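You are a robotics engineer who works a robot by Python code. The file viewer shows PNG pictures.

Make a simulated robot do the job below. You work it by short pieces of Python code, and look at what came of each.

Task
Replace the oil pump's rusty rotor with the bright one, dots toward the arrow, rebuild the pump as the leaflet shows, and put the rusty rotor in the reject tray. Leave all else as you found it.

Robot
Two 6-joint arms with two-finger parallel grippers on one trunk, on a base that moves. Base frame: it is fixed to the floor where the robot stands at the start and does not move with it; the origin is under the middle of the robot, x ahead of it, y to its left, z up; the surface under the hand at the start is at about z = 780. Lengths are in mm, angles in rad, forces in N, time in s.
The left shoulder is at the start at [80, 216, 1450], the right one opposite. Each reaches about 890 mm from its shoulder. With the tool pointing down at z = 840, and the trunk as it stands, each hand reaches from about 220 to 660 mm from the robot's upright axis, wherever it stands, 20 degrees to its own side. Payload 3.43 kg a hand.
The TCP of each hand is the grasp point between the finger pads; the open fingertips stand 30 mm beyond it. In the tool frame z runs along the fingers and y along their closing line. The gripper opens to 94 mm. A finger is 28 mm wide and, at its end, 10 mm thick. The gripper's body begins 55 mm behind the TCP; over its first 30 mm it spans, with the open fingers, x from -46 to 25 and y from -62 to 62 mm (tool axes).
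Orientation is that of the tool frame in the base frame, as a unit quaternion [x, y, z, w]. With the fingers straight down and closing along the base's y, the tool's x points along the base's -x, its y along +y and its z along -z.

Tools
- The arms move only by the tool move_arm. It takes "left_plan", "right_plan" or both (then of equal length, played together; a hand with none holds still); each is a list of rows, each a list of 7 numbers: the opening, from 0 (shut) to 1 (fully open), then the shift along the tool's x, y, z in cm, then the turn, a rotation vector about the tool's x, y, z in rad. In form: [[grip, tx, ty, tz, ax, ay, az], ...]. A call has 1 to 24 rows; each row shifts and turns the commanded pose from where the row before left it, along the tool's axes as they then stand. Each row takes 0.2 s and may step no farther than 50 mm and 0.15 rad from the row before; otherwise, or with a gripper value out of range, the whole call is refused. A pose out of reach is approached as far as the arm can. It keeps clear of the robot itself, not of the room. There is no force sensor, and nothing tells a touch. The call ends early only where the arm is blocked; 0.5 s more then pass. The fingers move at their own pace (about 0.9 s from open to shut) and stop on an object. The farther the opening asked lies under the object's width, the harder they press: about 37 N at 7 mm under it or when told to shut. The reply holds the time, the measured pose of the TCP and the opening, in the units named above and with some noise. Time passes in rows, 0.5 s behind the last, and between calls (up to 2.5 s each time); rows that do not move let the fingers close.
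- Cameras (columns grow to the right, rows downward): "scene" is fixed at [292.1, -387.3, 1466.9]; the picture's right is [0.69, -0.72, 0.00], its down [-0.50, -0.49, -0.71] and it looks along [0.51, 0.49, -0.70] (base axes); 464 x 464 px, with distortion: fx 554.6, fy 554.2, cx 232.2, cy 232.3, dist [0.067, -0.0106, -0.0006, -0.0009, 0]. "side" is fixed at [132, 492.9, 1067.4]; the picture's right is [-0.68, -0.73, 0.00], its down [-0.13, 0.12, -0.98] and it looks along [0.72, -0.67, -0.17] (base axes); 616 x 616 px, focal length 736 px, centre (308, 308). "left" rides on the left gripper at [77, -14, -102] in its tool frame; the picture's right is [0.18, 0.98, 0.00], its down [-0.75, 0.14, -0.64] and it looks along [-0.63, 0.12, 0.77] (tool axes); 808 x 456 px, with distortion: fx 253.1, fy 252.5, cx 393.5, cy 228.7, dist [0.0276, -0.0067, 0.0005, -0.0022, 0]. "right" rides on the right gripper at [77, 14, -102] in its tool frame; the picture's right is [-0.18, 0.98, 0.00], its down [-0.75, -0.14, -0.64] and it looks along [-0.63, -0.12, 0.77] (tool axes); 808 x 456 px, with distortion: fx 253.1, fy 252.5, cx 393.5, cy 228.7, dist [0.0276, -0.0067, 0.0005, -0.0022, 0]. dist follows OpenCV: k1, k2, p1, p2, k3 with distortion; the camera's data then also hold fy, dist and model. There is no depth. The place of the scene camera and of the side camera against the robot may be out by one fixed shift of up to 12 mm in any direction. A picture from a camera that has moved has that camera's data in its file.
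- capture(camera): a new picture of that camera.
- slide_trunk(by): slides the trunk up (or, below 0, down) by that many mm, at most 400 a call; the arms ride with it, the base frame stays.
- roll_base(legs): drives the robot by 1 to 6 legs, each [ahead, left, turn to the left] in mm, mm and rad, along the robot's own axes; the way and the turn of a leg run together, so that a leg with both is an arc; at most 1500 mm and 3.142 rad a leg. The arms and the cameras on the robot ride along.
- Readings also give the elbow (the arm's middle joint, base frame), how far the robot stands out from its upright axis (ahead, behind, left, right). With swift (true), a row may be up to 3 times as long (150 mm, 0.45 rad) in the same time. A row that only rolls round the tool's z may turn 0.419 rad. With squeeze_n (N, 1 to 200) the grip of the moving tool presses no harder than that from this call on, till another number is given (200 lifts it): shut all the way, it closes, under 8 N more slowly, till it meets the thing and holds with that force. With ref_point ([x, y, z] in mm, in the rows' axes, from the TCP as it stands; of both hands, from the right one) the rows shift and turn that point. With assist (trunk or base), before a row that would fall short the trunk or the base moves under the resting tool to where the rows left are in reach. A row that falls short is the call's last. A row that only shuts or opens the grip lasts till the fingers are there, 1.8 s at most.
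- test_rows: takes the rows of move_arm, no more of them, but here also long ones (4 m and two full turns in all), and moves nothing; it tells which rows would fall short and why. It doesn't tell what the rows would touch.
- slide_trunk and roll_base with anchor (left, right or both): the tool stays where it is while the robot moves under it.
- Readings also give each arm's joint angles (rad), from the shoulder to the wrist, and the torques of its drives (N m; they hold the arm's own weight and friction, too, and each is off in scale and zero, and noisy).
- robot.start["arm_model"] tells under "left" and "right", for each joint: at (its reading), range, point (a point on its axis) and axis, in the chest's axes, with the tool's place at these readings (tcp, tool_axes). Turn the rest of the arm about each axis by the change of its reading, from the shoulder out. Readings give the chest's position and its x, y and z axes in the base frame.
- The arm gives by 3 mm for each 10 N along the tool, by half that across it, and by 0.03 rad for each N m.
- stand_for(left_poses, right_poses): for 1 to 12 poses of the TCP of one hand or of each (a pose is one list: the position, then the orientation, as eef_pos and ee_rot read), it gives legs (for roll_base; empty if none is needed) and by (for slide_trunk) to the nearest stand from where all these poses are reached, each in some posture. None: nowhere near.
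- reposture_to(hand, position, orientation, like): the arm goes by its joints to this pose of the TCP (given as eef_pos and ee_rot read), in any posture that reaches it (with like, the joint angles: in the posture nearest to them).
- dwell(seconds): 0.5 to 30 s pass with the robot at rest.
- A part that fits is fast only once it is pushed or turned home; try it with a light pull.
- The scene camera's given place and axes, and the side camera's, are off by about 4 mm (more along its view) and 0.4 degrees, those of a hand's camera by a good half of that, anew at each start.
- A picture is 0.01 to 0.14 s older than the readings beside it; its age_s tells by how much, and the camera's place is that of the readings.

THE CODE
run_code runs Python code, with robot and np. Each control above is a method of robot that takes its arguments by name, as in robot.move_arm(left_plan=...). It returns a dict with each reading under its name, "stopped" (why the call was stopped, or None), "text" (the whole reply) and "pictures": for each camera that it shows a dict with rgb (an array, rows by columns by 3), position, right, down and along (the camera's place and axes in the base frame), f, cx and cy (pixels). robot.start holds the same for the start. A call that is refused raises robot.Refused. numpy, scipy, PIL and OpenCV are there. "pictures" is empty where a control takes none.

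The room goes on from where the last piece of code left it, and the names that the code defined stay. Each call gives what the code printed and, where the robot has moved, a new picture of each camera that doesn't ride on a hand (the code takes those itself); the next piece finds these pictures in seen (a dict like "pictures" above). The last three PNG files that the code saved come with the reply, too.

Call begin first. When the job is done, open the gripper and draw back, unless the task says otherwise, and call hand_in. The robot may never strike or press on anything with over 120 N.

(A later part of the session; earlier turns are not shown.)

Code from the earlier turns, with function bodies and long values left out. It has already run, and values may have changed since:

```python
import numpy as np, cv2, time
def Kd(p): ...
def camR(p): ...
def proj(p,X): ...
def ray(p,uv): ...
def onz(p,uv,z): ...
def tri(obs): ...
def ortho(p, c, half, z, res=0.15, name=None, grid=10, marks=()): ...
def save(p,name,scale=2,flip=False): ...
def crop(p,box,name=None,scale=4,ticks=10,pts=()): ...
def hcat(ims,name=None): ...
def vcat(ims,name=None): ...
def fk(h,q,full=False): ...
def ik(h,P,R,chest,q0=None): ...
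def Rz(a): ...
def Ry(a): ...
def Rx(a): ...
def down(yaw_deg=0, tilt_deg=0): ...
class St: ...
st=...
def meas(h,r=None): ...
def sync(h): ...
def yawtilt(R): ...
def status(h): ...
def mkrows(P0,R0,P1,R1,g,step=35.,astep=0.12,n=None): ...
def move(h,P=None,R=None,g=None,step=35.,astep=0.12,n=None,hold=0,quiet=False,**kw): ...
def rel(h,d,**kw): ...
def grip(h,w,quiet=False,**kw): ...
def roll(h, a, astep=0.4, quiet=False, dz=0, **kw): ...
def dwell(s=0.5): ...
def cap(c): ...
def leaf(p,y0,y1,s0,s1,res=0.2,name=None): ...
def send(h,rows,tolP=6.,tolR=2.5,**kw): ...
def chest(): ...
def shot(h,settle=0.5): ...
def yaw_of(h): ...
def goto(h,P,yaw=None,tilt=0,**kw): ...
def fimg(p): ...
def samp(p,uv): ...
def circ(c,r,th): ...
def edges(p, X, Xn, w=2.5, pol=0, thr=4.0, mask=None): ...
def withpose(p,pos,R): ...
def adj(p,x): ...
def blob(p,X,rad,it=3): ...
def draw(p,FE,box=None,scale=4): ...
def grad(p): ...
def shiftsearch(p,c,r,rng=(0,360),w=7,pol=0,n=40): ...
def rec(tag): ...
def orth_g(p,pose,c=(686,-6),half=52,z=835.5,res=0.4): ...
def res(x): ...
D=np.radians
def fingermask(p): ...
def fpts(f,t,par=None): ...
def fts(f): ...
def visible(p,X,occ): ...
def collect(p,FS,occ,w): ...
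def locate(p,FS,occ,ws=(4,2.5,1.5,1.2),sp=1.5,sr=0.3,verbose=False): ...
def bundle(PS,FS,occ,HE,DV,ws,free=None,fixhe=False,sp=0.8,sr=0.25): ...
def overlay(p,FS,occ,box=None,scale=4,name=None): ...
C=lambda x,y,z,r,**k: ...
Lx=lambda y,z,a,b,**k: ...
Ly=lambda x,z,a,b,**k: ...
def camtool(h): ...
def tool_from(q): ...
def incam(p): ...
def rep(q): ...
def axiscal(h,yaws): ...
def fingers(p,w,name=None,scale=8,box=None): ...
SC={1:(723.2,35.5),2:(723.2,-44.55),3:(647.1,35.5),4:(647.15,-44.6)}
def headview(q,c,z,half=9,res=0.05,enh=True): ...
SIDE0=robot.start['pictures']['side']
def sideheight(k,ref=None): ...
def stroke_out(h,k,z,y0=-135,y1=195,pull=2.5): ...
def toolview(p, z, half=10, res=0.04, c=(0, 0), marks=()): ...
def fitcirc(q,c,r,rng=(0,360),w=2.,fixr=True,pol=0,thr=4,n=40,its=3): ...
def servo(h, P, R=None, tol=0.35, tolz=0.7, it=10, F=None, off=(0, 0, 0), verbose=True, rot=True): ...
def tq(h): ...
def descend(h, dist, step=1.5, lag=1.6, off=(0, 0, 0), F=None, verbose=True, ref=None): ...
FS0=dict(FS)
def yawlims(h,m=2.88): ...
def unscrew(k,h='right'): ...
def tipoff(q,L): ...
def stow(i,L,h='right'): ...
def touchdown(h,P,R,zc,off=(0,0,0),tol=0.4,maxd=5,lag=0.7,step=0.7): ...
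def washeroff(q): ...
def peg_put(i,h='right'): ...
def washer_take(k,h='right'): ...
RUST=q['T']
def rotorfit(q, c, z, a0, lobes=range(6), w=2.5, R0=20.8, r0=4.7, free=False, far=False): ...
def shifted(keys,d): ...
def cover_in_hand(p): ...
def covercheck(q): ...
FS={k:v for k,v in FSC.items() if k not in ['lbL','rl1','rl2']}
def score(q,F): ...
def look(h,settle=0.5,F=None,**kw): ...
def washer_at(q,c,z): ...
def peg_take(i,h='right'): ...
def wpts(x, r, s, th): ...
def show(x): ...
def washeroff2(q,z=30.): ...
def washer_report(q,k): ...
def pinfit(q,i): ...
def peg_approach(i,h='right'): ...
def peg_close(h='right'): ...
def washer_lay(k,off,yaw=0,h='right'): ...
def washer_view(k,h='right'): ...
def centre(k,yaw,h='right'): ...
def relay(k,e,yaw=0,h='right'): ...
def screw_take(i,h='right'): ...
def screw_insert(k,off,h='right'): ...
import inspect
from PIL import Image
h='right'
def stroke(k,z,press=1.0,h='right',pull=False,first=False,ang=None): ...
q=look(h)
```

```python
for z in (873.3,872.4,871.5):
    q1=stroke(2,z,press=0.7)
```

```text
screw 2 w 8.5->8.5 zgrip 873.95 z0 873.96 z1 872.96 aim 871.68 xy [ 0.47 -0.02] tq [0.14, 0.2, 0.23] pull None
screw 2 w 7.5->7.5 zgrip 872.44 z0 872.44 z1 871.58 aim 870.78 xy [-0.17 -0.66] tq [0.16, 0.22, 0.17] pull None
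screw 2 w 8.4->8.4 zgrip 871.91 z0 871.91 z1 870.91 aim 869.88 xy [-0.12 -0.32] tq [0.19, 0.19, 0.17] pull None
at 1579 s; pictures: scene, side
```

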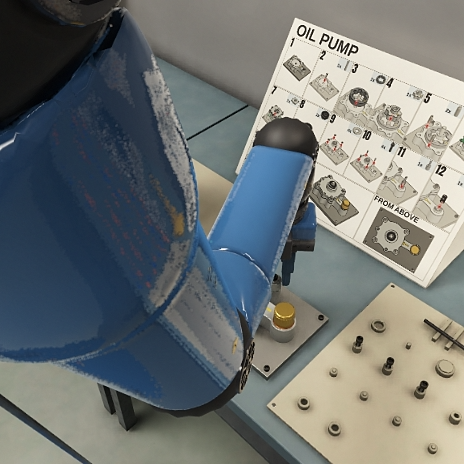

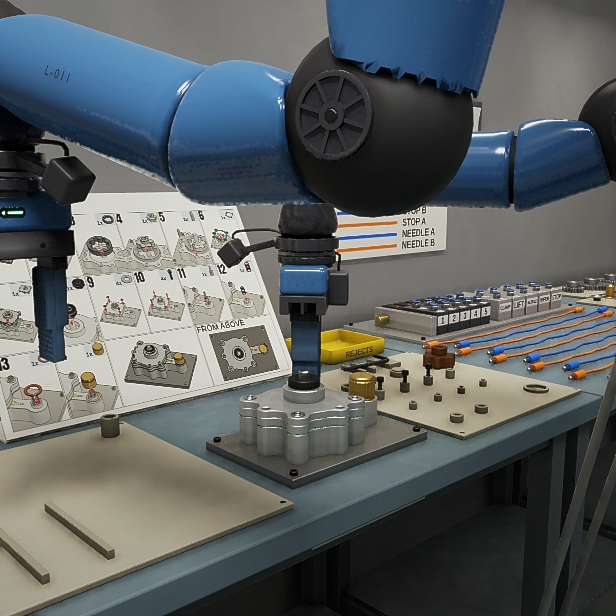

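```python
def fine(k,z,step=20,h='right',lim=0.6,nmax=99):
    y0,y1=yawlims(h)
    P=st.cmd[h][0]
    goto(h,(P[0],P[1],P[2]),y1,quiet=True)
    servo(h,(*SC[k],z),down(y1),tol=0.4,tolz=0.5,verbose=False)
    grip(h,0,quiet=True); qa=look(h); print('grip z %.2f w %.1f'%(qa['T'][0][2],qa['w']))
    a=0; n=0
    while a+step<=(y1-y0)+1e-6 and n<nmax:
        roll(h,D(step),dz=step/360,quiet=True); a+=step; n+=1
        t=float(tq(h)[6]); q=look(h,settle=0)
        Rv=q['T'][1]; Rc=st.cmd[h][1]
        from scipy.spatial.transform import Rotation as Ro
        e=np.degrees(Ro.from_matrix(Rc.T@Rv).as_rotvec())
        print('a %3d tq %.2f z %.2f yawlag %.2f w %.1f'%(a,t,q['T'][0][2],e[2],q['w']))
        if abs(t)>lim: break
    return q
q=fine(2,870.7)
```

```text
grip z 870.66 w 7.7
a  20 tq 0.23 z 870.53 yawlag -0.15 w 7.7
a  40 tq 0.25 z 869.48 yawlag -0.16 w 7.7
a  60 tq 0.25 z 869.47 yawlag -0.18 w 7.7
a  80 tq 0.25 z 870.35 yawlag -0.46 w 7.7
a 100 tq 0.28 z 870.11 yawlag -0.44 w 7.6
a 120 tq 0.29 z 870.30 yawlag -0.11 w 7.6
a 140 tq 0.28 z 870.26 yawlag -0.20 w 7.6
a 160 tq 0.32 z 870.25 yawlag -0.56 w 7.6
a 180 tq 0.30 z 869.99 yawlag -0.28 w 7.6
a 200 tq 0.36 z 870.19 yawlag -0.20 w 7.7
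a 220 tq 0.33 z 870.29 yawlag -0.03 w 8.1
a 240 tq 0.26 z 870.19 yawlag -0.12 w 8.7
a 260 tq 0.12 z 869.86 yawlag -0.07 w 8.1
a 280 tq 0.36 z 870.20 yawlag -0.52 w 7.8
a 300 tq 0.27 z 870.09 yawlag -0.36 w 8.6
a 320 tq 0.13 z 870.37 yawlag 0.07 w 8.1
at 1597 s; pictures: scene, side
```

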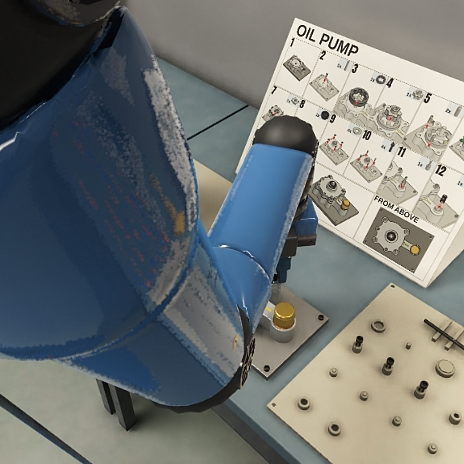

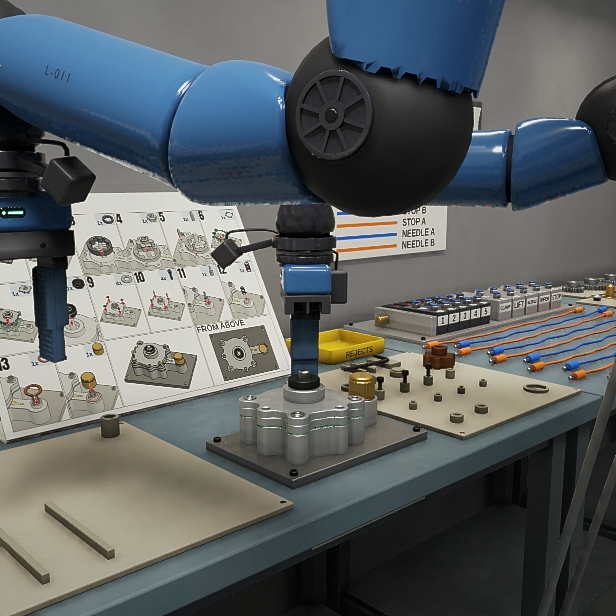

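```python
grip(h,20,quiet=True)
def leave(k,h='right'):
    goto(h,(*SC[k],885),quiet=True); goto(h,(*SC[k],885),0,quiet=True)
    q=look(h)
    x,n,m=fitcirc(q,(*SC[k],843.5),4.8,(-100,100),w=2.0); print('head',k,x,n,m)
    im=ortho(q,SC[k],14,843.5,res=0.05,grid=5)
    goto(h,(*SC[k],915),0,quiet=True)
    return q,im
print(FS0['h2'] if not hasattr(FS0['h2'],'shape') else FS0['h2'].shape)
q,im=leave(2)
crop(q,(340,130,450,240),'a.png',scale=7)
off,im2=screw_take(2)
save(im2,'b.png',scale=1) if not hasattr(im2,'save') else im2.save('b.png')
```

```text
{'type': 'c', 'par': array([723.16, -44.57, 843.49,   4.81]), 'far': 1}
head 2 [722.75 -44.6    4.8 ] 40 0.0954100581077374
head [-0.04 -0.67] 40 0.23
servo right 3 err [-0.21  0.19  0.14] eR 0.19 (242, 0.151)
closed 7.5 [ 740.28 -289.15  841.11] L 54.31370018611642
tip [-0.55 -0.95  2.6 ] 40 0.07
at 1615 s; pictures: scene, side, a.png, b.png
```

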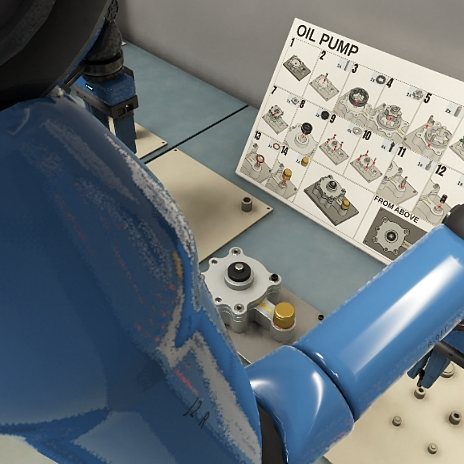

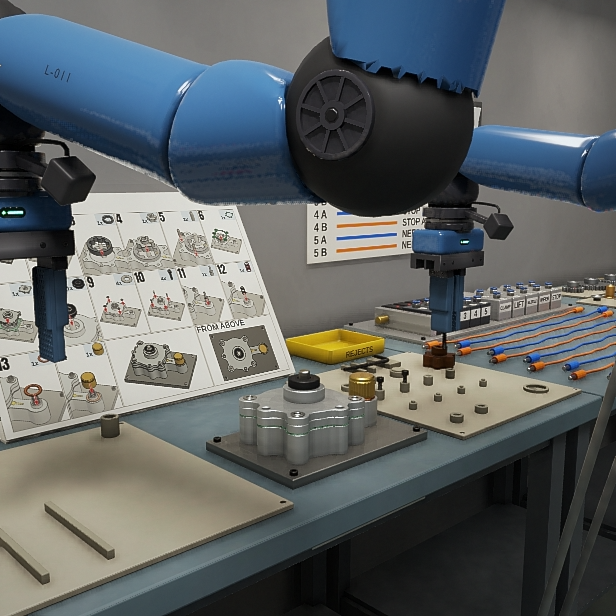

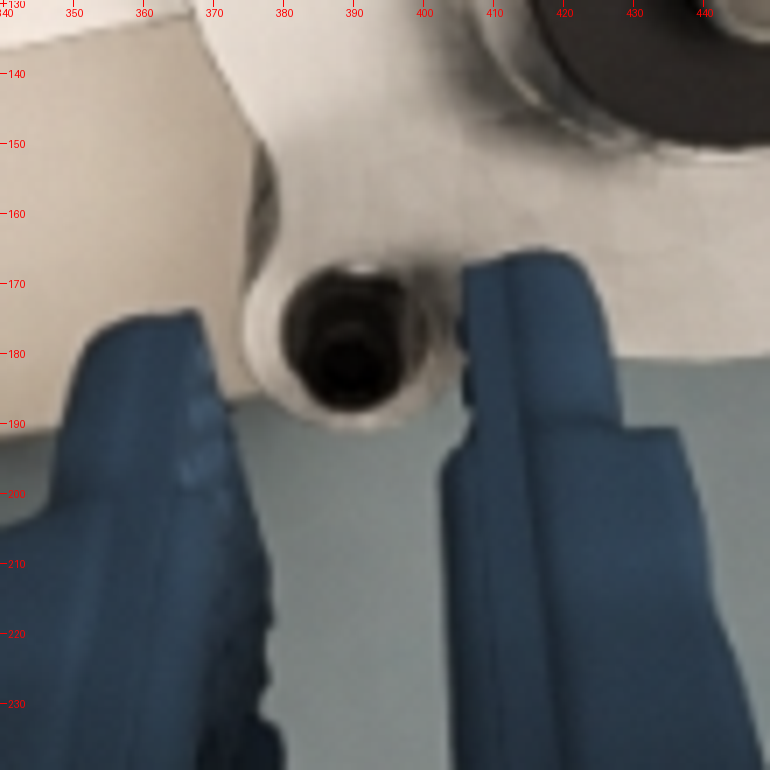

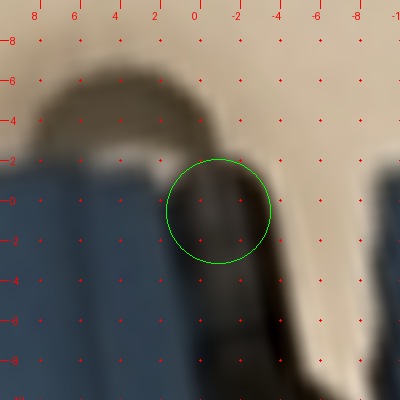

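```python
q=screw_insert(3,off)
print(rep(q), q['T'][0]+q['T'][1]@off)
crop(q,(330,110,470,250),'a.png',scale=6)
```

```text
servo right 4 err [ 0.3  -0.12  0.02] eR 0.24 (480, 0.209)
entry False [  0.08  -1.14 832.55]
servo right 1 err [ 0.32 -0.03 -0.36] eR 0.20 (443, 0.206)
  aim 875.8 pt [646.93  34.88 820.48] lag -1.01 w 7.7 [ 0.15 13.45  9.72 -0.06 -0.13  0.2 ]
  aim 874.8 pt [646.94  34.87 820.46] lag -0.04 w 7.7 [ 0.09 12.57  9.48 -0.05  0.17  0.17]
  aim 873.8 pt [646.94  34.87 820.46] lag 0.96 w 7.7 [-0.08 11.9   9.   -0.02  0.3   0.18]
  aim 872.8 pt [646.94  34.87 820.45] lag 1.95 w 7.7 [ 0.18 12.17  8.91 -0.01  0.23  0.2 ]
contact True [646.39  35.68 874.76]
vis [646.39  35.68 874.76] ytr [-0.17 -0.    0.15]  vis-cmd [-0.16 -0.77  1.95] fit (445, 0.201) dx [-1.16  0.32 -1.17  0.01 -0.03 -0.12] [646.94  34.87 820.45]
at 1637 s; pictures: scene, side, a.png
```

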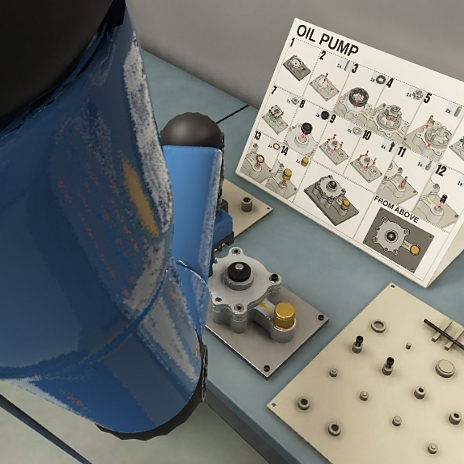

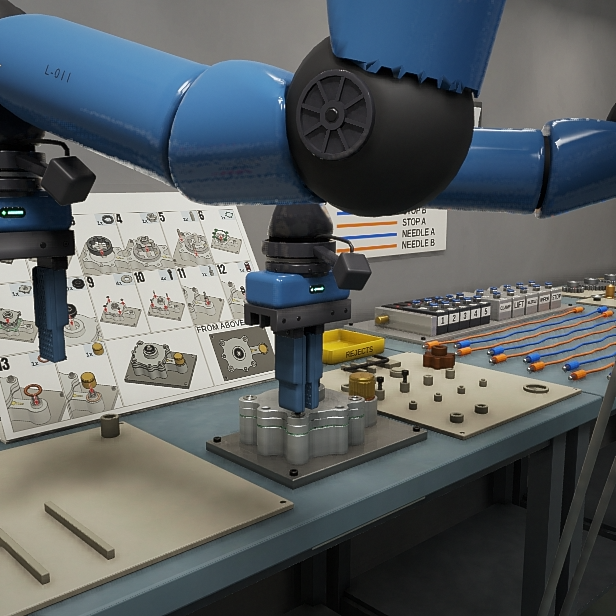

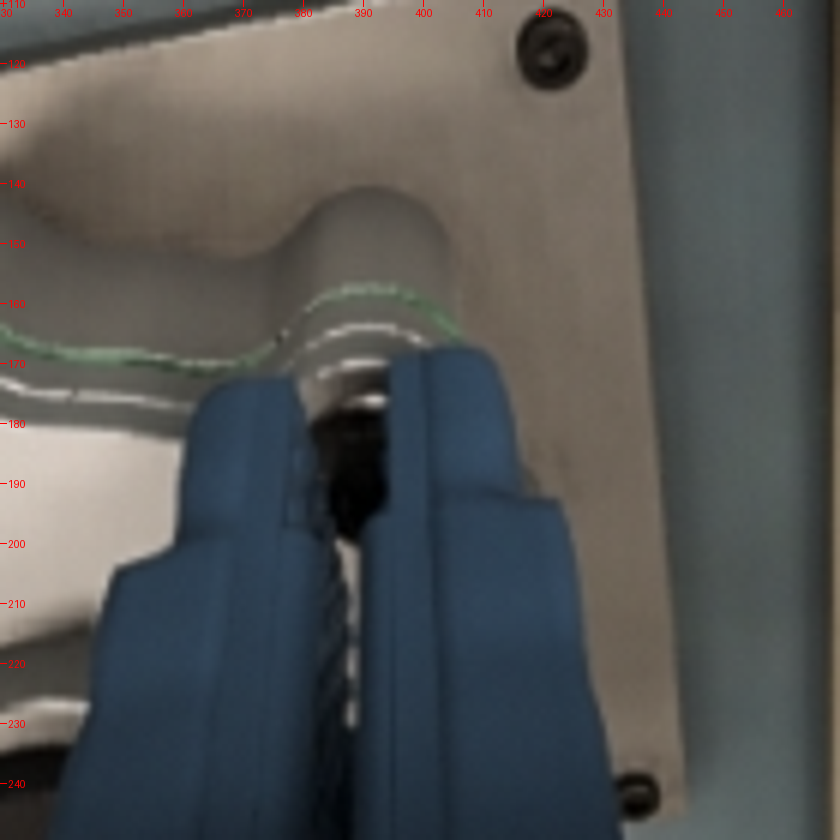

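```python
rel(h,(0,0,1.5),quiet=True)
grip(h,20,quiet=True)
q1=stroke(3,874.4,press=1.5,pull=True)
```

```text
screw 3 w 8.7->8.7 zgrip 874.43 z0 874.44 z1 873.23 aim 871.98 xy [ 0.11 -0.43] tq [0.19, 0.21, 0.19] pull 0.02073582930518114
at 1653 s; pictures: scene, side
```

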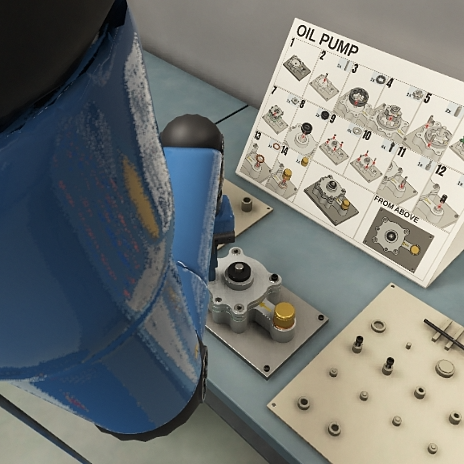

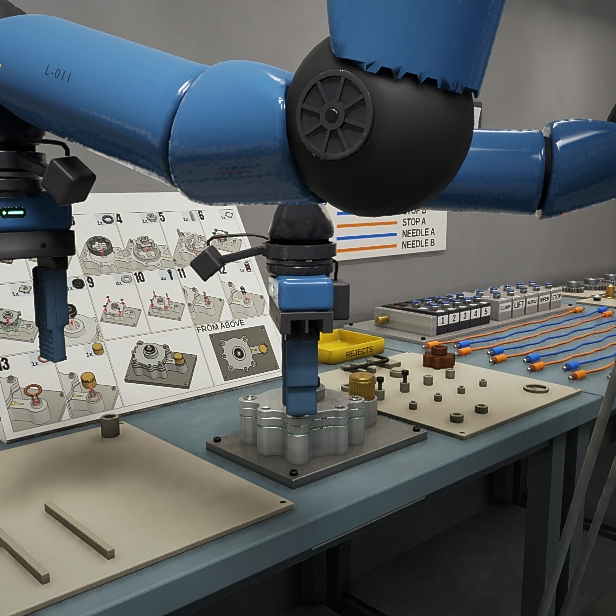

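```python
for z in (873.3,872.4,871.5):
    q1=stroke(3,z,press=0.7)
q=fine(3,870.7)
```

```text
screw 3 w 7.7->7.7 zgrip 873.57 z0 873.56 z1 872.39 aim 871.68 xy [ 0.13 -0.49] tq [0.21, 0.21, 0.21] pull None
screw 3 w 8.9->8.8 zgrip 872.49 z0 872.51 z1 871.44 aim 870.78 xy [ 0.26 -0.4 ] tq [0.2, 0.15, 0.23] pull None
screw 3 w 7.5->7.5 zgrip 871.67 z0 871.67 z1 870.76 aim 869.88 xy [ 0.44 -0.14] tq [0.19, 0.22, 0.21] pull None
grip z 870.62 w 8.8
a  20 tq 0.16 z 870.45 yawlag -0.21 w 8.8
a  40 tq 0.24 z 870.53 yawlag -0.05 w 8.8
a  60 tq 0.16 z 870.69 yawlag -0.03 w 8.3
a  80 tq 0.26 z 870.87 yawlag -0.35 w 7.6
a 100 tq 0.27 z 870.09 yawlag -0.22 w 7.6
a 120 tq 0.31 z 870.19 yawlag -0.21 w 7.6
a 140 tq 0.33 z 870.25 yawlag -0.48 w 7.6
a 160 tq 0.30 z 870.37 yawlag -0.08 w 7.6
a 180 tq 0.27 z 870.31 yawlag -0.16 w 7.9
a 200 tq 0.35 z 870.72 yawlag -0.11 w 7.6
a 220 tq 0.33 z 870.46 yawlag -0.03 w 8.1
a 240 tq 0.28 z 869.98 yawlag 0.09 w 8.6
a 260 tq 0.17 z 869.82 yawlag 0.09 w 8.0
a 280 tq 0.36 z 870.70 yawlag -0.38 w 7.8
a 300 tq 0.32 z 870.83 yawlag -0.03 w 8.6
a 320 tq 0.22 z 870.21 yawlag 0.30 w 8.2
at 1710 s; pictures: scene, side
```

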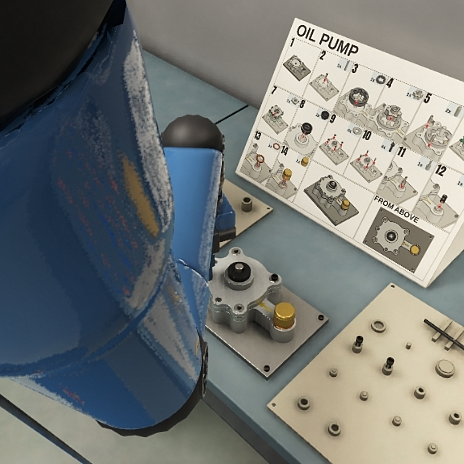

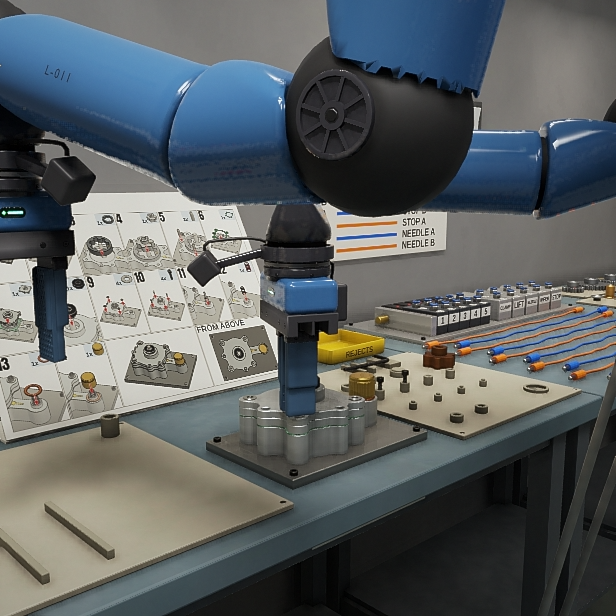

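```python
grip(h,20,quiet=True)
q,im=leave(3)
off,im2=screw_take(1)
save(im2,'b.png',scale=1) if not hasattr(im2,'save') else im2.save('b.png')
q=screw_insert(1,off)
print(rep(q), q['T'][0]+q['T'][1]@off)
crop(q,(330,110,470,250),'a.png',scale=6)
```

```text
head 3 [647.06  35.43   4.8 ] 40 0.07962923591502089
head [-0.62 -0.23] 40 0.17
servo right 4 err [ 0.34  0.3  -0.32] eR 0.38 (273, 0.178)
closed 7.4 [ 740.88 -239.15  840.81] L 54.013590504243666
tip [ 0.54 -0.75  2.6 ] 40 0.05
servo right 6 err [ 0.24 -0.31  0.24] eR 0.19 (576, 0.233)
entry False [ -0.64  -0.57 832.99]
servo right 4 err [ 0.18 -0.23 -0.28] eR 0.12 (465, 0.261)
  aim 875.5 pt [723.35  35.29 822.29] lag 0.79 w 7.6 [-0.08 16.34  9.65  0.07  0.1   0.16]
  aim 874.5 pt [723.06  34.99 820.53] lag 0.04 w 7.6 [-0.09 17.85 10.16  0.03  0.36  0.16]
  aim 873.5 pt [723.03  34.91 820.56] lag 1.06 w 7.6 [-0.22 18.   10.27  0.09  0.83  0.15]
  aim 872.5 pt [723.03  34.91 820.55] lag 2.05 w 7.6 [-0.18 17.28  9.73  0.12  0.92  0.16]
contact True [723.55  35.68 874.56]
vis [723.55  35.68 874.56] ytr [ 0.12  0.03 -0.02]  vis-cmd [-0.19 -0.57  2.05] fit (454, 0.24) dx [ 0.42 -0.24  0.82  0.02  0.06 -0.04] [723.03  34.91 820.55]
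at 1758 s; pictures: scene, side, b.png, a.png
```

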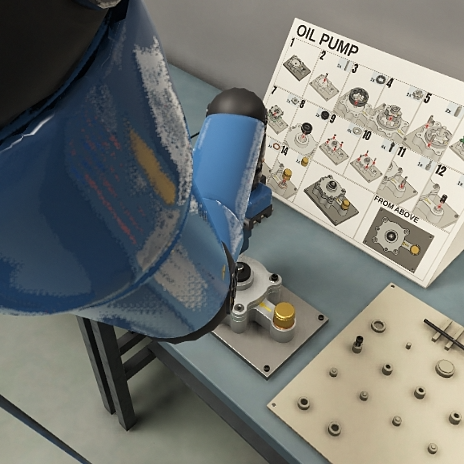

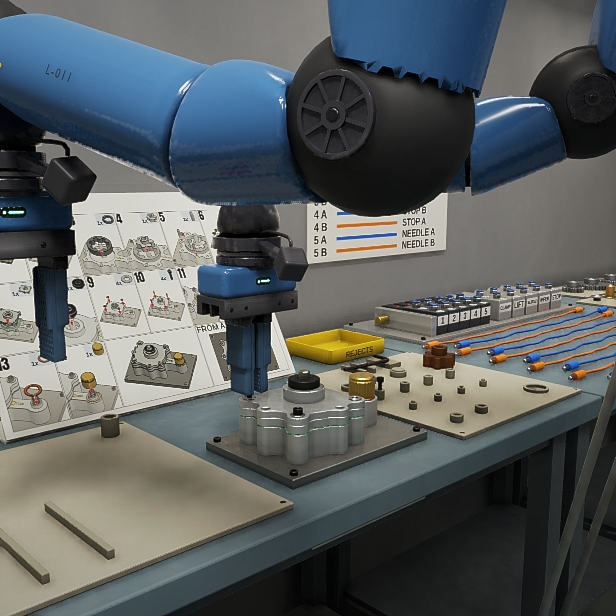

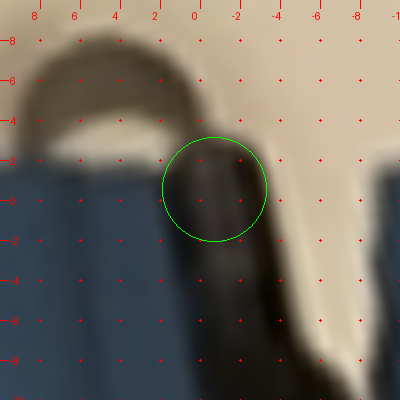

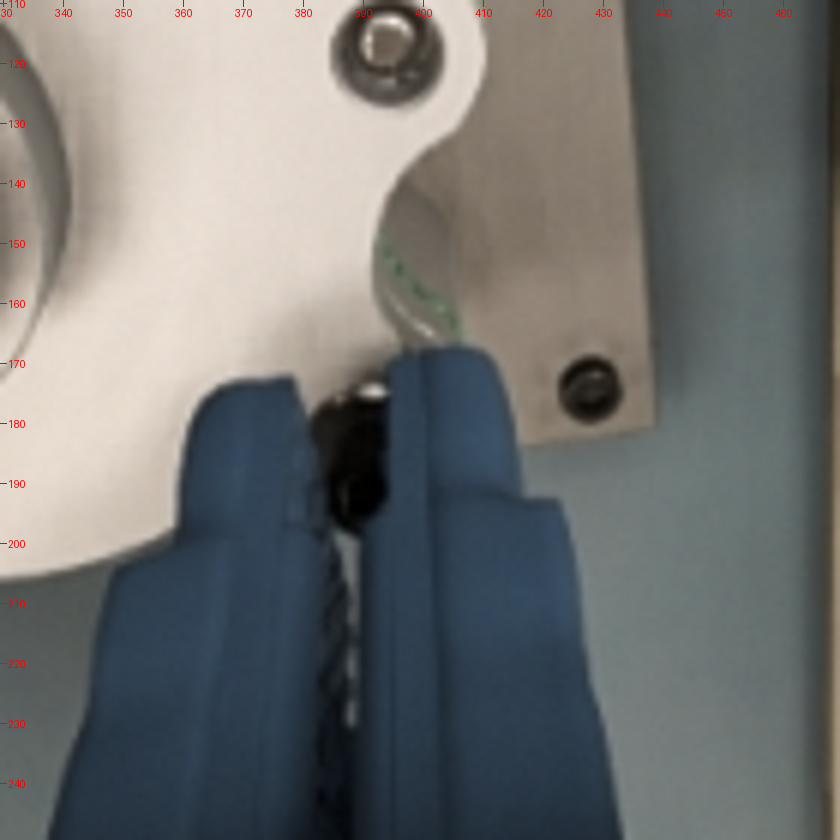

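```python
rel(h,(0,0,1.5),quiet=True)
grip(h,20,quiet=True)
q1=stroke(1,874.4,press=1.5,pull=True)
qq=look(h)
assert q1['T'][0][2]<873.9
for z in (873.3,872.4,871.5):
    q1=stroke(1,z,press=0.7)
q=fine(1,870.7)
```

```text
screw 1 w 8.6->7.7 zgrip 874.03 z0 874.00 z1 873.11 aim 871.98 xy [ 0.13 -0.07] tq [0.19, 0.16, 0.19] pull 0.016966722153483715
screw 1 w 8.6->8.5 zgrip 873.12 z0 873.13 z1 872.28 aim 871.68 xy [0.24 0.05] tq [0.2, 0.2, 0.2] pull None
screw 1 w 7.6->7.8 zgrip 872.09 z0 872.10 z1 871.51 aim 870.78 xy [ 0.34 -0.02] tq [0.18, 0.2, 0.19] pull None
screw 1 w 8.6->8.6 zgrip 871.28 z0 871.29 z1 870.54 aim 869.88 xy [ 0.22 -0.12] tq [0.21, 0.2, 0.22] pull None
grip z 870.66 w 7.8
a  20 tq 0.15 z 870.52 yawlag 0.09 w 7.8
a  40 tq 0.23 z 870.70 yawlag 0.10 w 7.8
a  60 tq 0.22 z 870.31 yawlag 0.12 w 7.8
a  80 tq 0.24 z 870.33 yawlag 0.39 w 7.8
a 100 tq 0.21 z 870.29 yawlag 0.39 w 7.8
a 120 tq 0.24 z 870.49 yawlag 0.20 w 7.8
a 140 tq 0.25 z 870.36 yawlag 0.23 w 7.8
a 160 tq 0.28 z 870.46 yawlag 0.26 w 7.8
a 180 tq 0.28 z 870.28 yawlag -0.01 w 7.8
a 200 tq 0.29 z 870.66 yawlag 0.09 w 7.8
a 220 tq 0.33 z 871.06 yawlag -0.28 w 7.6
a 240 tq 0.31 z 870.17 yawlag 0.09 w 7.8
a 260 tq 0.25 z 869.73 yawlag 0.28 w 8.2
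a 280 tq 0.12 z 870.98 yawlag 0.44 w 7.8
a 300 tq 0.33 z 871.51 yawlag -0.15 w 7.7
a 320 tq 0.24 z 871.00 yawlag 0.17 w 8.6
at 1842 s; pictures: scene, side
```

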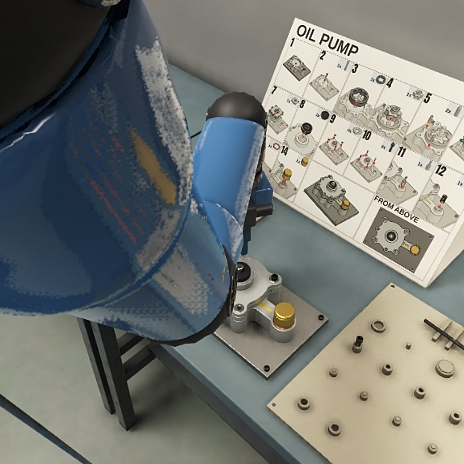

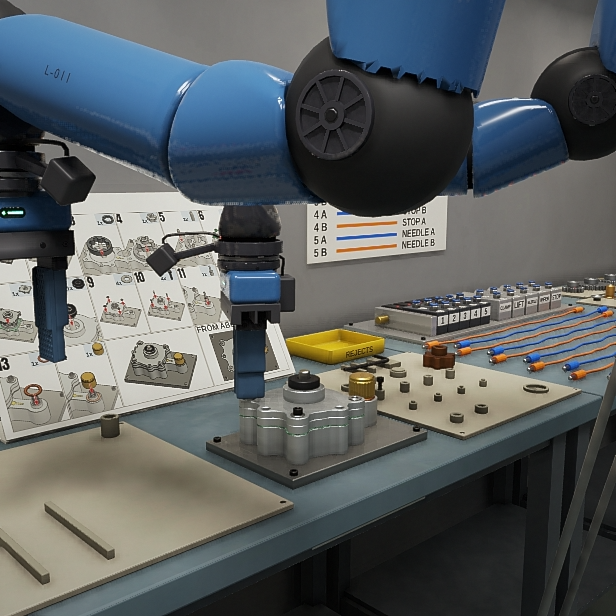

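```python
grip(h,20,quiet=True)
q,im=leave(1)
off,im2=screw_take(0)
save(im2,'b.png',scale=1) if not hasattr(im2,'save') else im2.save('b.png')
q=screw_insert(4,off)
print(rep(q), q['T'][0]+q['T'][1]@off)
crop(q,(330,110,470,250),'a.png',scale=6)
```

```text
head 1 [722.72  35.36   4.8 ] 40 0.09732617322910087
head [-0.67 -0.55] 40 0.2
servo right 0 err [-0.14  0.01  0.11] eR 0.18 (325, 0.189)
closed 8.7 [ 740.47 -189.4   840.92] L 54.120631731982826
tip [ 0.13 -0.73  2.6 ] 40 0.09
servo right 1 err [ 0.01  0.27 -0.22] eR 0.19 (608, 0.129)
entry False [  0.17   0.23 833.07]
servo right 1 err [ 0.14 -0.22 -0.42] eR 0.14 (510, 0.15)
  aim 875.6 pt [647.11 -45.28 820.37] lag -1.13 w 8.7 [-0.1  12.65 10.45  0.24  0.57  0.11]
  aim 874.6 pt [647.1  -45.27 820.36] lag -0.14 w 8.7 [-0.12 11.96  9.84  0.19  0.62  0.18]
  aim 873.6 pt [647.14 -45.27 820.35] lag 0.85 w 8.7 [-0.15 10.98  9.26  0.17  0.74  0.16]
  aim 872.6 pt [647.23 -45.27 820.36] lag 1.86 w 8.7 [-0.15 10.48  8.52  0.26  0.87  0.14]
contact True [647.53 -44.45 874.48]
vis [647.53 -44.45 874.48] ytr [-0.14 -0.17 -0.1 ]  vis-cmd [ 0.25 -0.57  1.86] fit (502, 0.188) dx [-0.16  0.28 -0.26 -0.04 -0.2  -0.09] [647.23 -45.27 820.36]
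at 1877 s; pictures: scene, side, b.png, a.png
```

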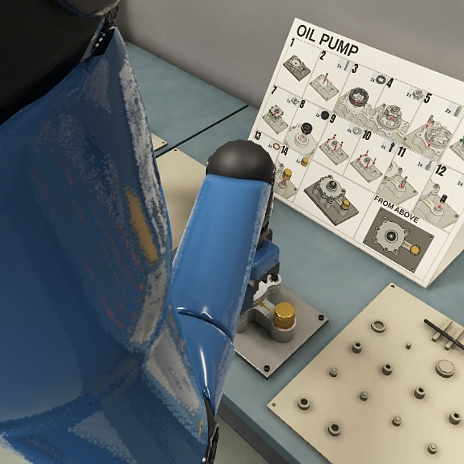

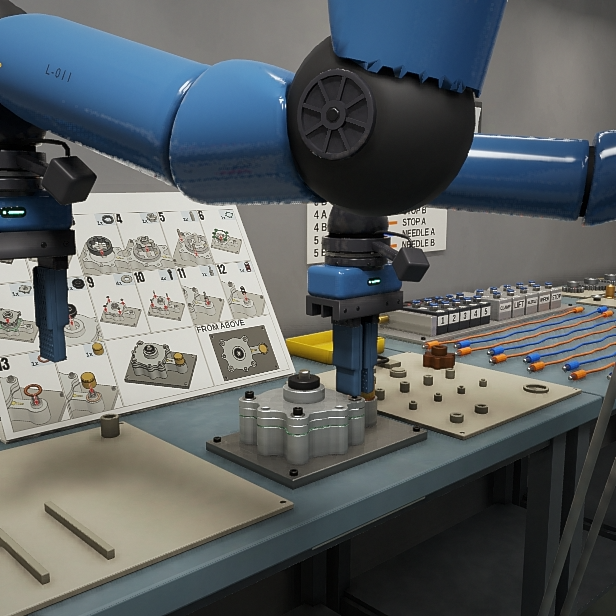

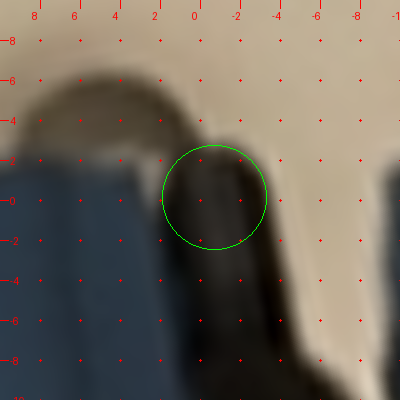

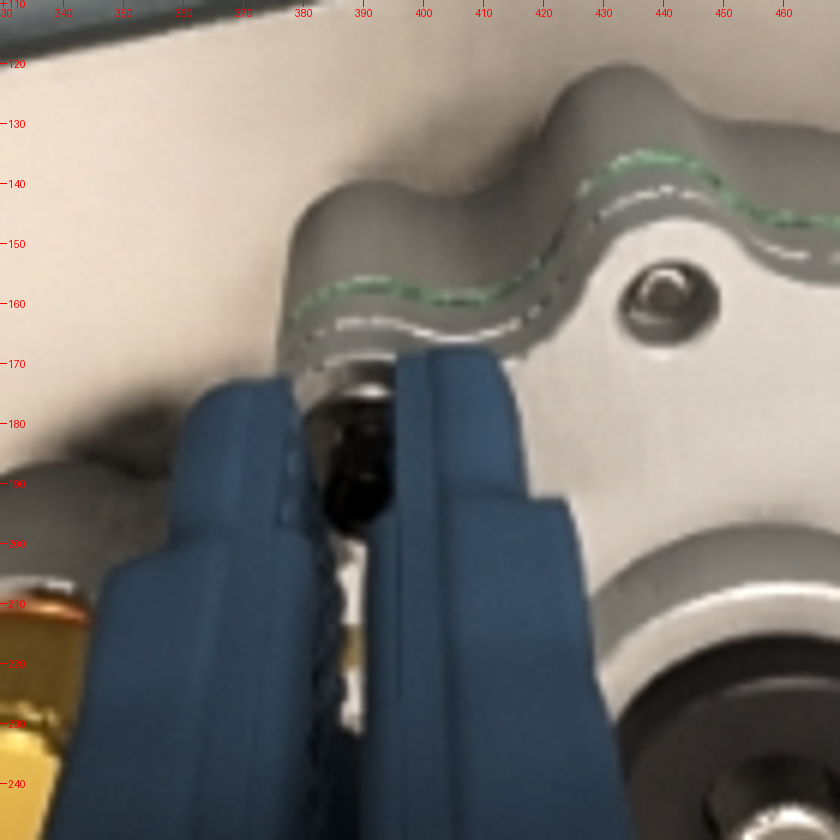

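```python
rel(h,(0,0,1.5),quiet=True)
grip(h,20,quiet=True)
q1=stroke(4,874.4,press=1.5,pull=True)
assert q1['T'][0][2]<873.9
for z in (873.3,872.4,871.5):
    q1=stroke(4,z,press=0.7)
q=fine(4,870.7)
grip(h,20,quiet=True)
q,im=leave(4)
```

```text
screw 4 w 7.6->7.6 zgrip 874.38 z0 874.37 z1 873.34 aim 871.98 xy [ 0.02 -0.22] tq [0.2, 0.22, 0.2] pull 0.18554995456293
screw 4 w 8.4->8.5 zgrip 873.38 z0 873.37 z1 872.49 aim 871.68 xy [0.37 0.38] tq [0.22, 0.2, 0.23] pull None
screw 4 w 7.5->7.5 zgrip 872.80 z0 872.78 z1 871.96 aim 870.78 xy [0.58 0.17] tq [0.23, 0.25, 0.19] pull None
screw 4 w 8.6->8.5 zgrip 871.39 z0 871.40 z1 870.63 aim 869.88 xy [0.25 0.01] tq [0.22, 0.2, 0.15] pull None
grip z 870.38 w 7.6
a  20 tq 0.23 z 870.48 yawlag 0.08 w 7.6
a  40 tq 0.24 z 870.37 yawlag -0.04 w 7.6
a  60 tq 0.25 z 870.67 yawlag -0.18 w 7.6
a  80 tq 0.22 z 867.85 yawlag -0.11 w 7.6
a 100 tq 0.28 z 870.38 yawlag -0.23 w 7.6
a 120 tq 0.29 z 871.78 yawlag -0.17 w 7.6
a 140 tq 0.28 z 870.83 yawlag -0.09 w 7.6
a 160 tq 0.29 z 870.30 yawlag -0.06 w 7.6
a 180 tq 0.31 z 870.31 yawlag -0.17 w 7.7
a 200 tq 0.34 z 870.21 yawlag -0.32 w 7.7
a 220 tq 0.30 z 870.11 yawlag -0.20 w 8.5
a 240 tq 0.20 z 870.13 yawlag 0.24 w 8.2
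a 260 tq 0.32 z 870.13 yawlag -0.37 w 7.6
a 280 tq 0.35 z 869.94 yawlag 0.03 w 8.4
a 300 tq 0.24 z 870.55 yawlag -0.08 w 8.6
a 320 tq 0.13 z 869.68 yawlag 0.12 w 7.7
head 4 [646.97 -44.63   4.8 ] 39 0.08850680104304534
at 1962 s; pictures: scene, side
```

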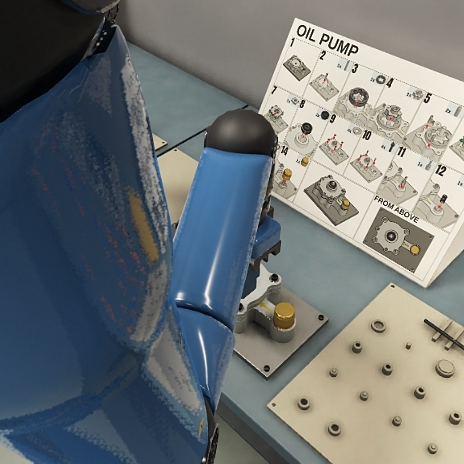

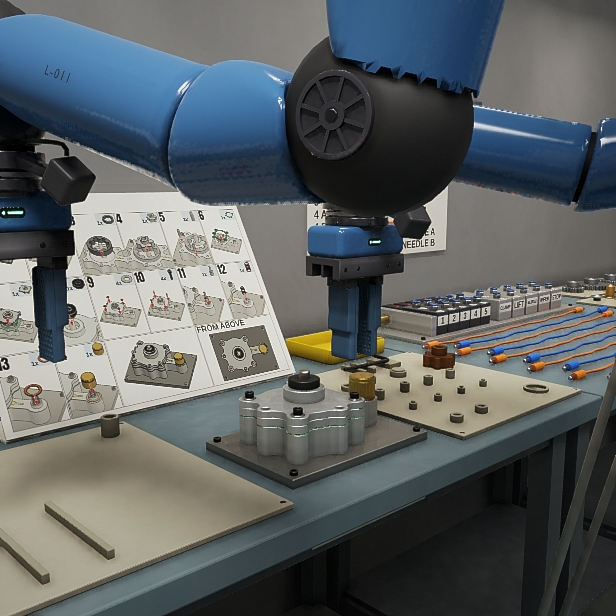

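```python
goto(h,(660,-44,950),0,quiet=True)
s=cap('side')
S0=SIDE0['rgb'] if isinstance(SIDE0,dict) else SIDE0
def cr(a,box,sc): 
    return Image.fromarray(np.asarray(a)[box[1]:box[3],box[0]:box[2]]).resize(((box[2]-box[0])*sc,(box[3]-box[1])*sc),Image.LANCZOS)
A=cr(S0,(230,360,390,460),6); B=cr(s['rgb'],(230,360,390,460),6)
W=Image.new('RGB',(960,1200)); W.paste(A,(0,0)); W.paste(B,(0,600)); W.save('a.png')
cr(s['rgb'],(60,190,300,400),5).save('b.png')
import os; print(sorted([f for f in os.listdir('.') if f.endswith('.png')]))
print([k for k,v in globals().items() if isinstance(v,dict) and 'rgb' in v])
```

```text
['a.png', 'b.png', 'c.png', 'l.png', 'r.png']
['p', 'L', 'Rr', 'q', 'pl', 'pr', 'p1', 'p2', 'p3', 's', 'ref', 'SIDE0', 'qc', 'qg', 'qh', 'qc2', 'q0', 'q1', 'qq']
at 1963 s; pictures: scene, side, a.png, b.png
```

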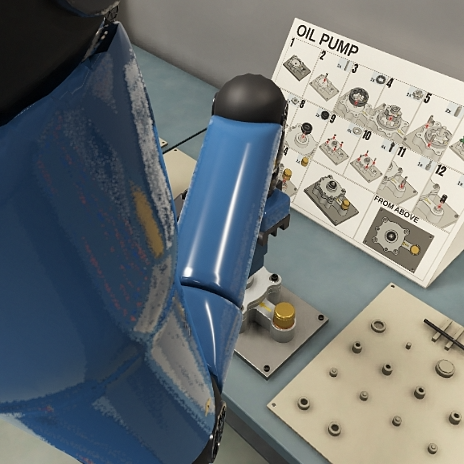

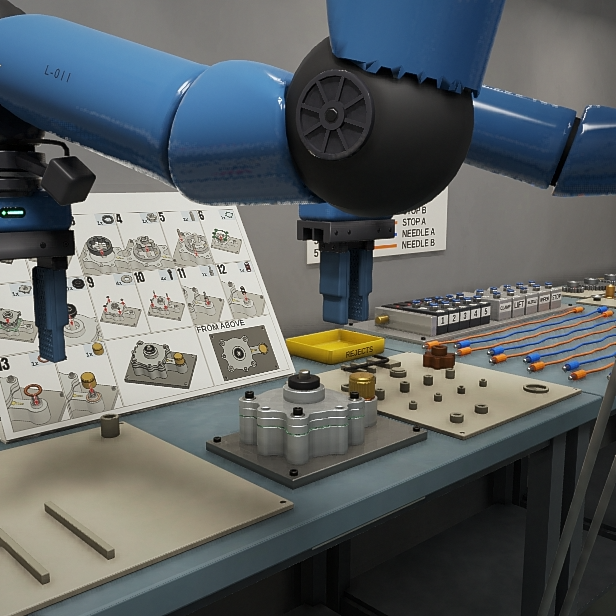

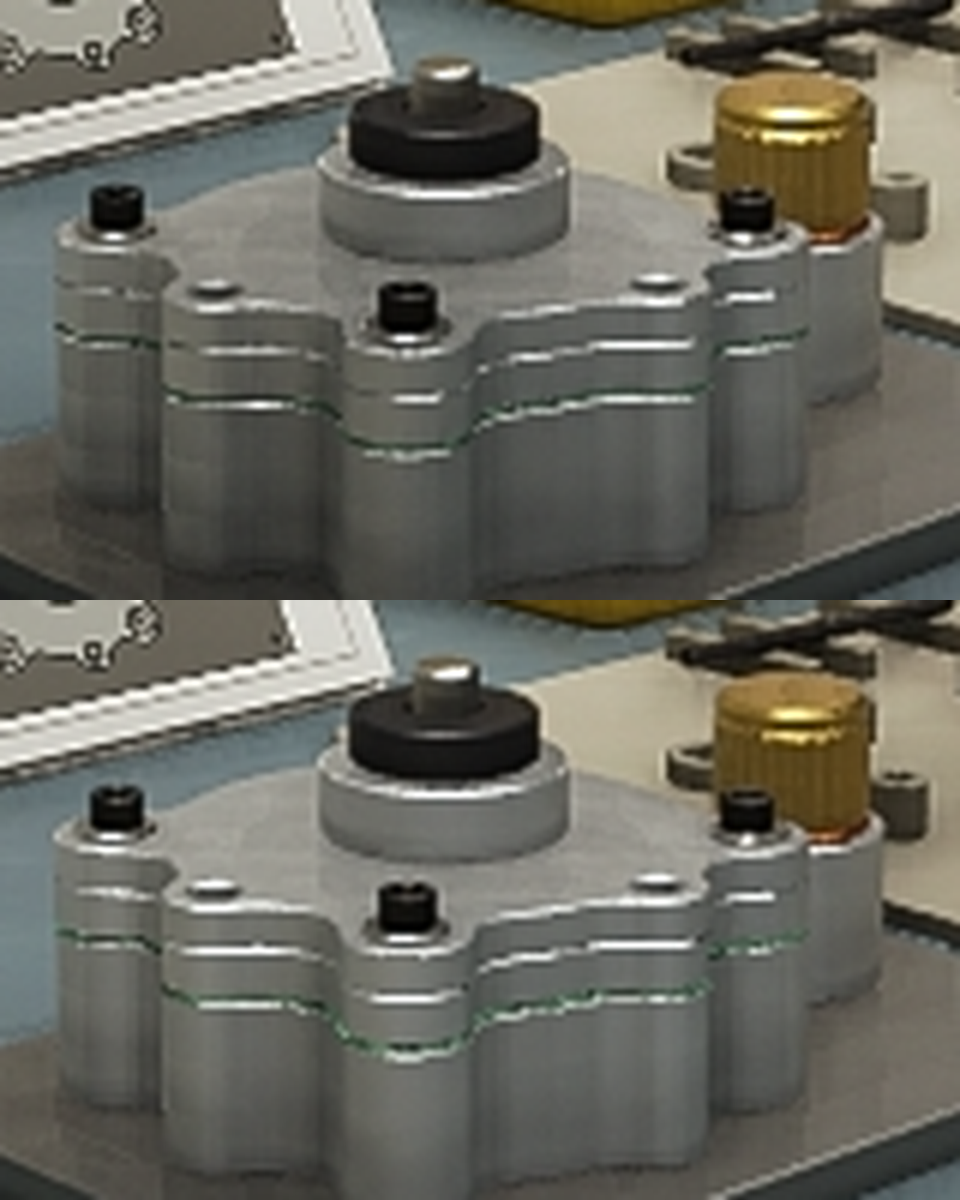

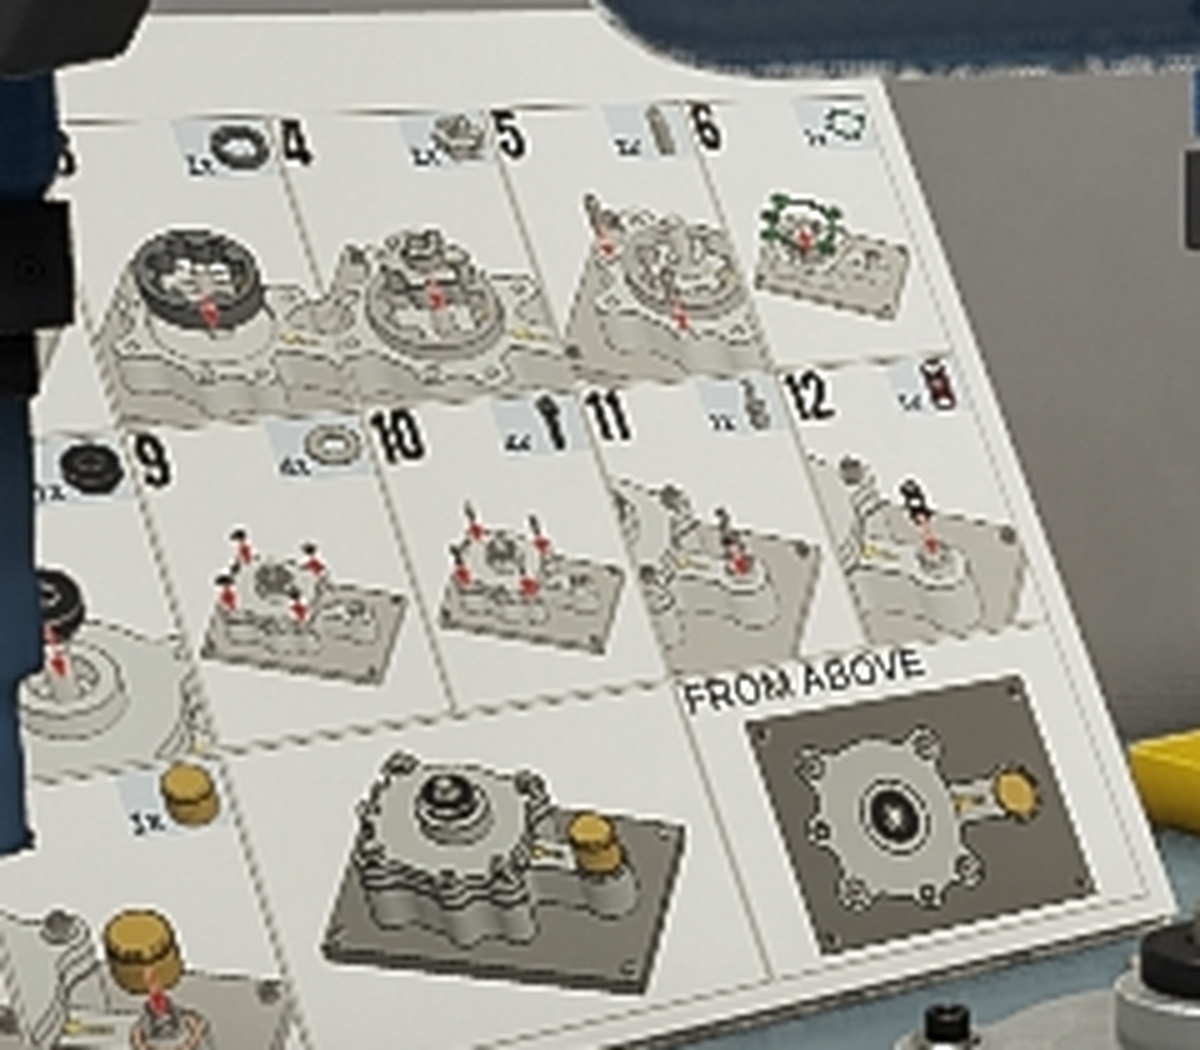

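```python
print(RUST)
goto(h,(760,-300,960),0,quiet=True)
qa=look(h); print(rep(qa))
goto(h,(840,-320,980),0,tilt=15,quiet=True) if False else None
print(down(0,15).round(3))
Image.fromarray(qa['rgb']).resize((1616,912),Image.LANCZOS).save('a.png')
print(status(h))
```

```text
(array([ 795.62, -383.15,  834.84]), array([[-1.  , -0.01,  0.  ],
       [-0.01,  1.  , -0.  ],
       [-0.  , -0.  , -1.  ]]))
vis [ 759.59 -301.3   959.63] ytr [-0.03  0.03  0.32]  vis-cmd [-0.41 -1.3  -0.37] fit (374, 0.134) dx [-1.37 -0.44  0.43 -0.01 -0.01 -0.07]
[[-0.97  0.    0.26]
 [ 0.    1.    0.  ]
 [-0.26  0.   -0.97]]
right t=1966 P=[ 758.3 -300.3  959.3] ytr=[ 0.   -0.    0.34] dP=[-1.7 -0.3 -0.7] dR=[ 0.34 -0.   -0.  ] w=19.7 q=[ 0.12  0.26  0.    1.61  0.01 -1.87 -0.12]
at 1966 s; pictures: scene, side, a.png
```

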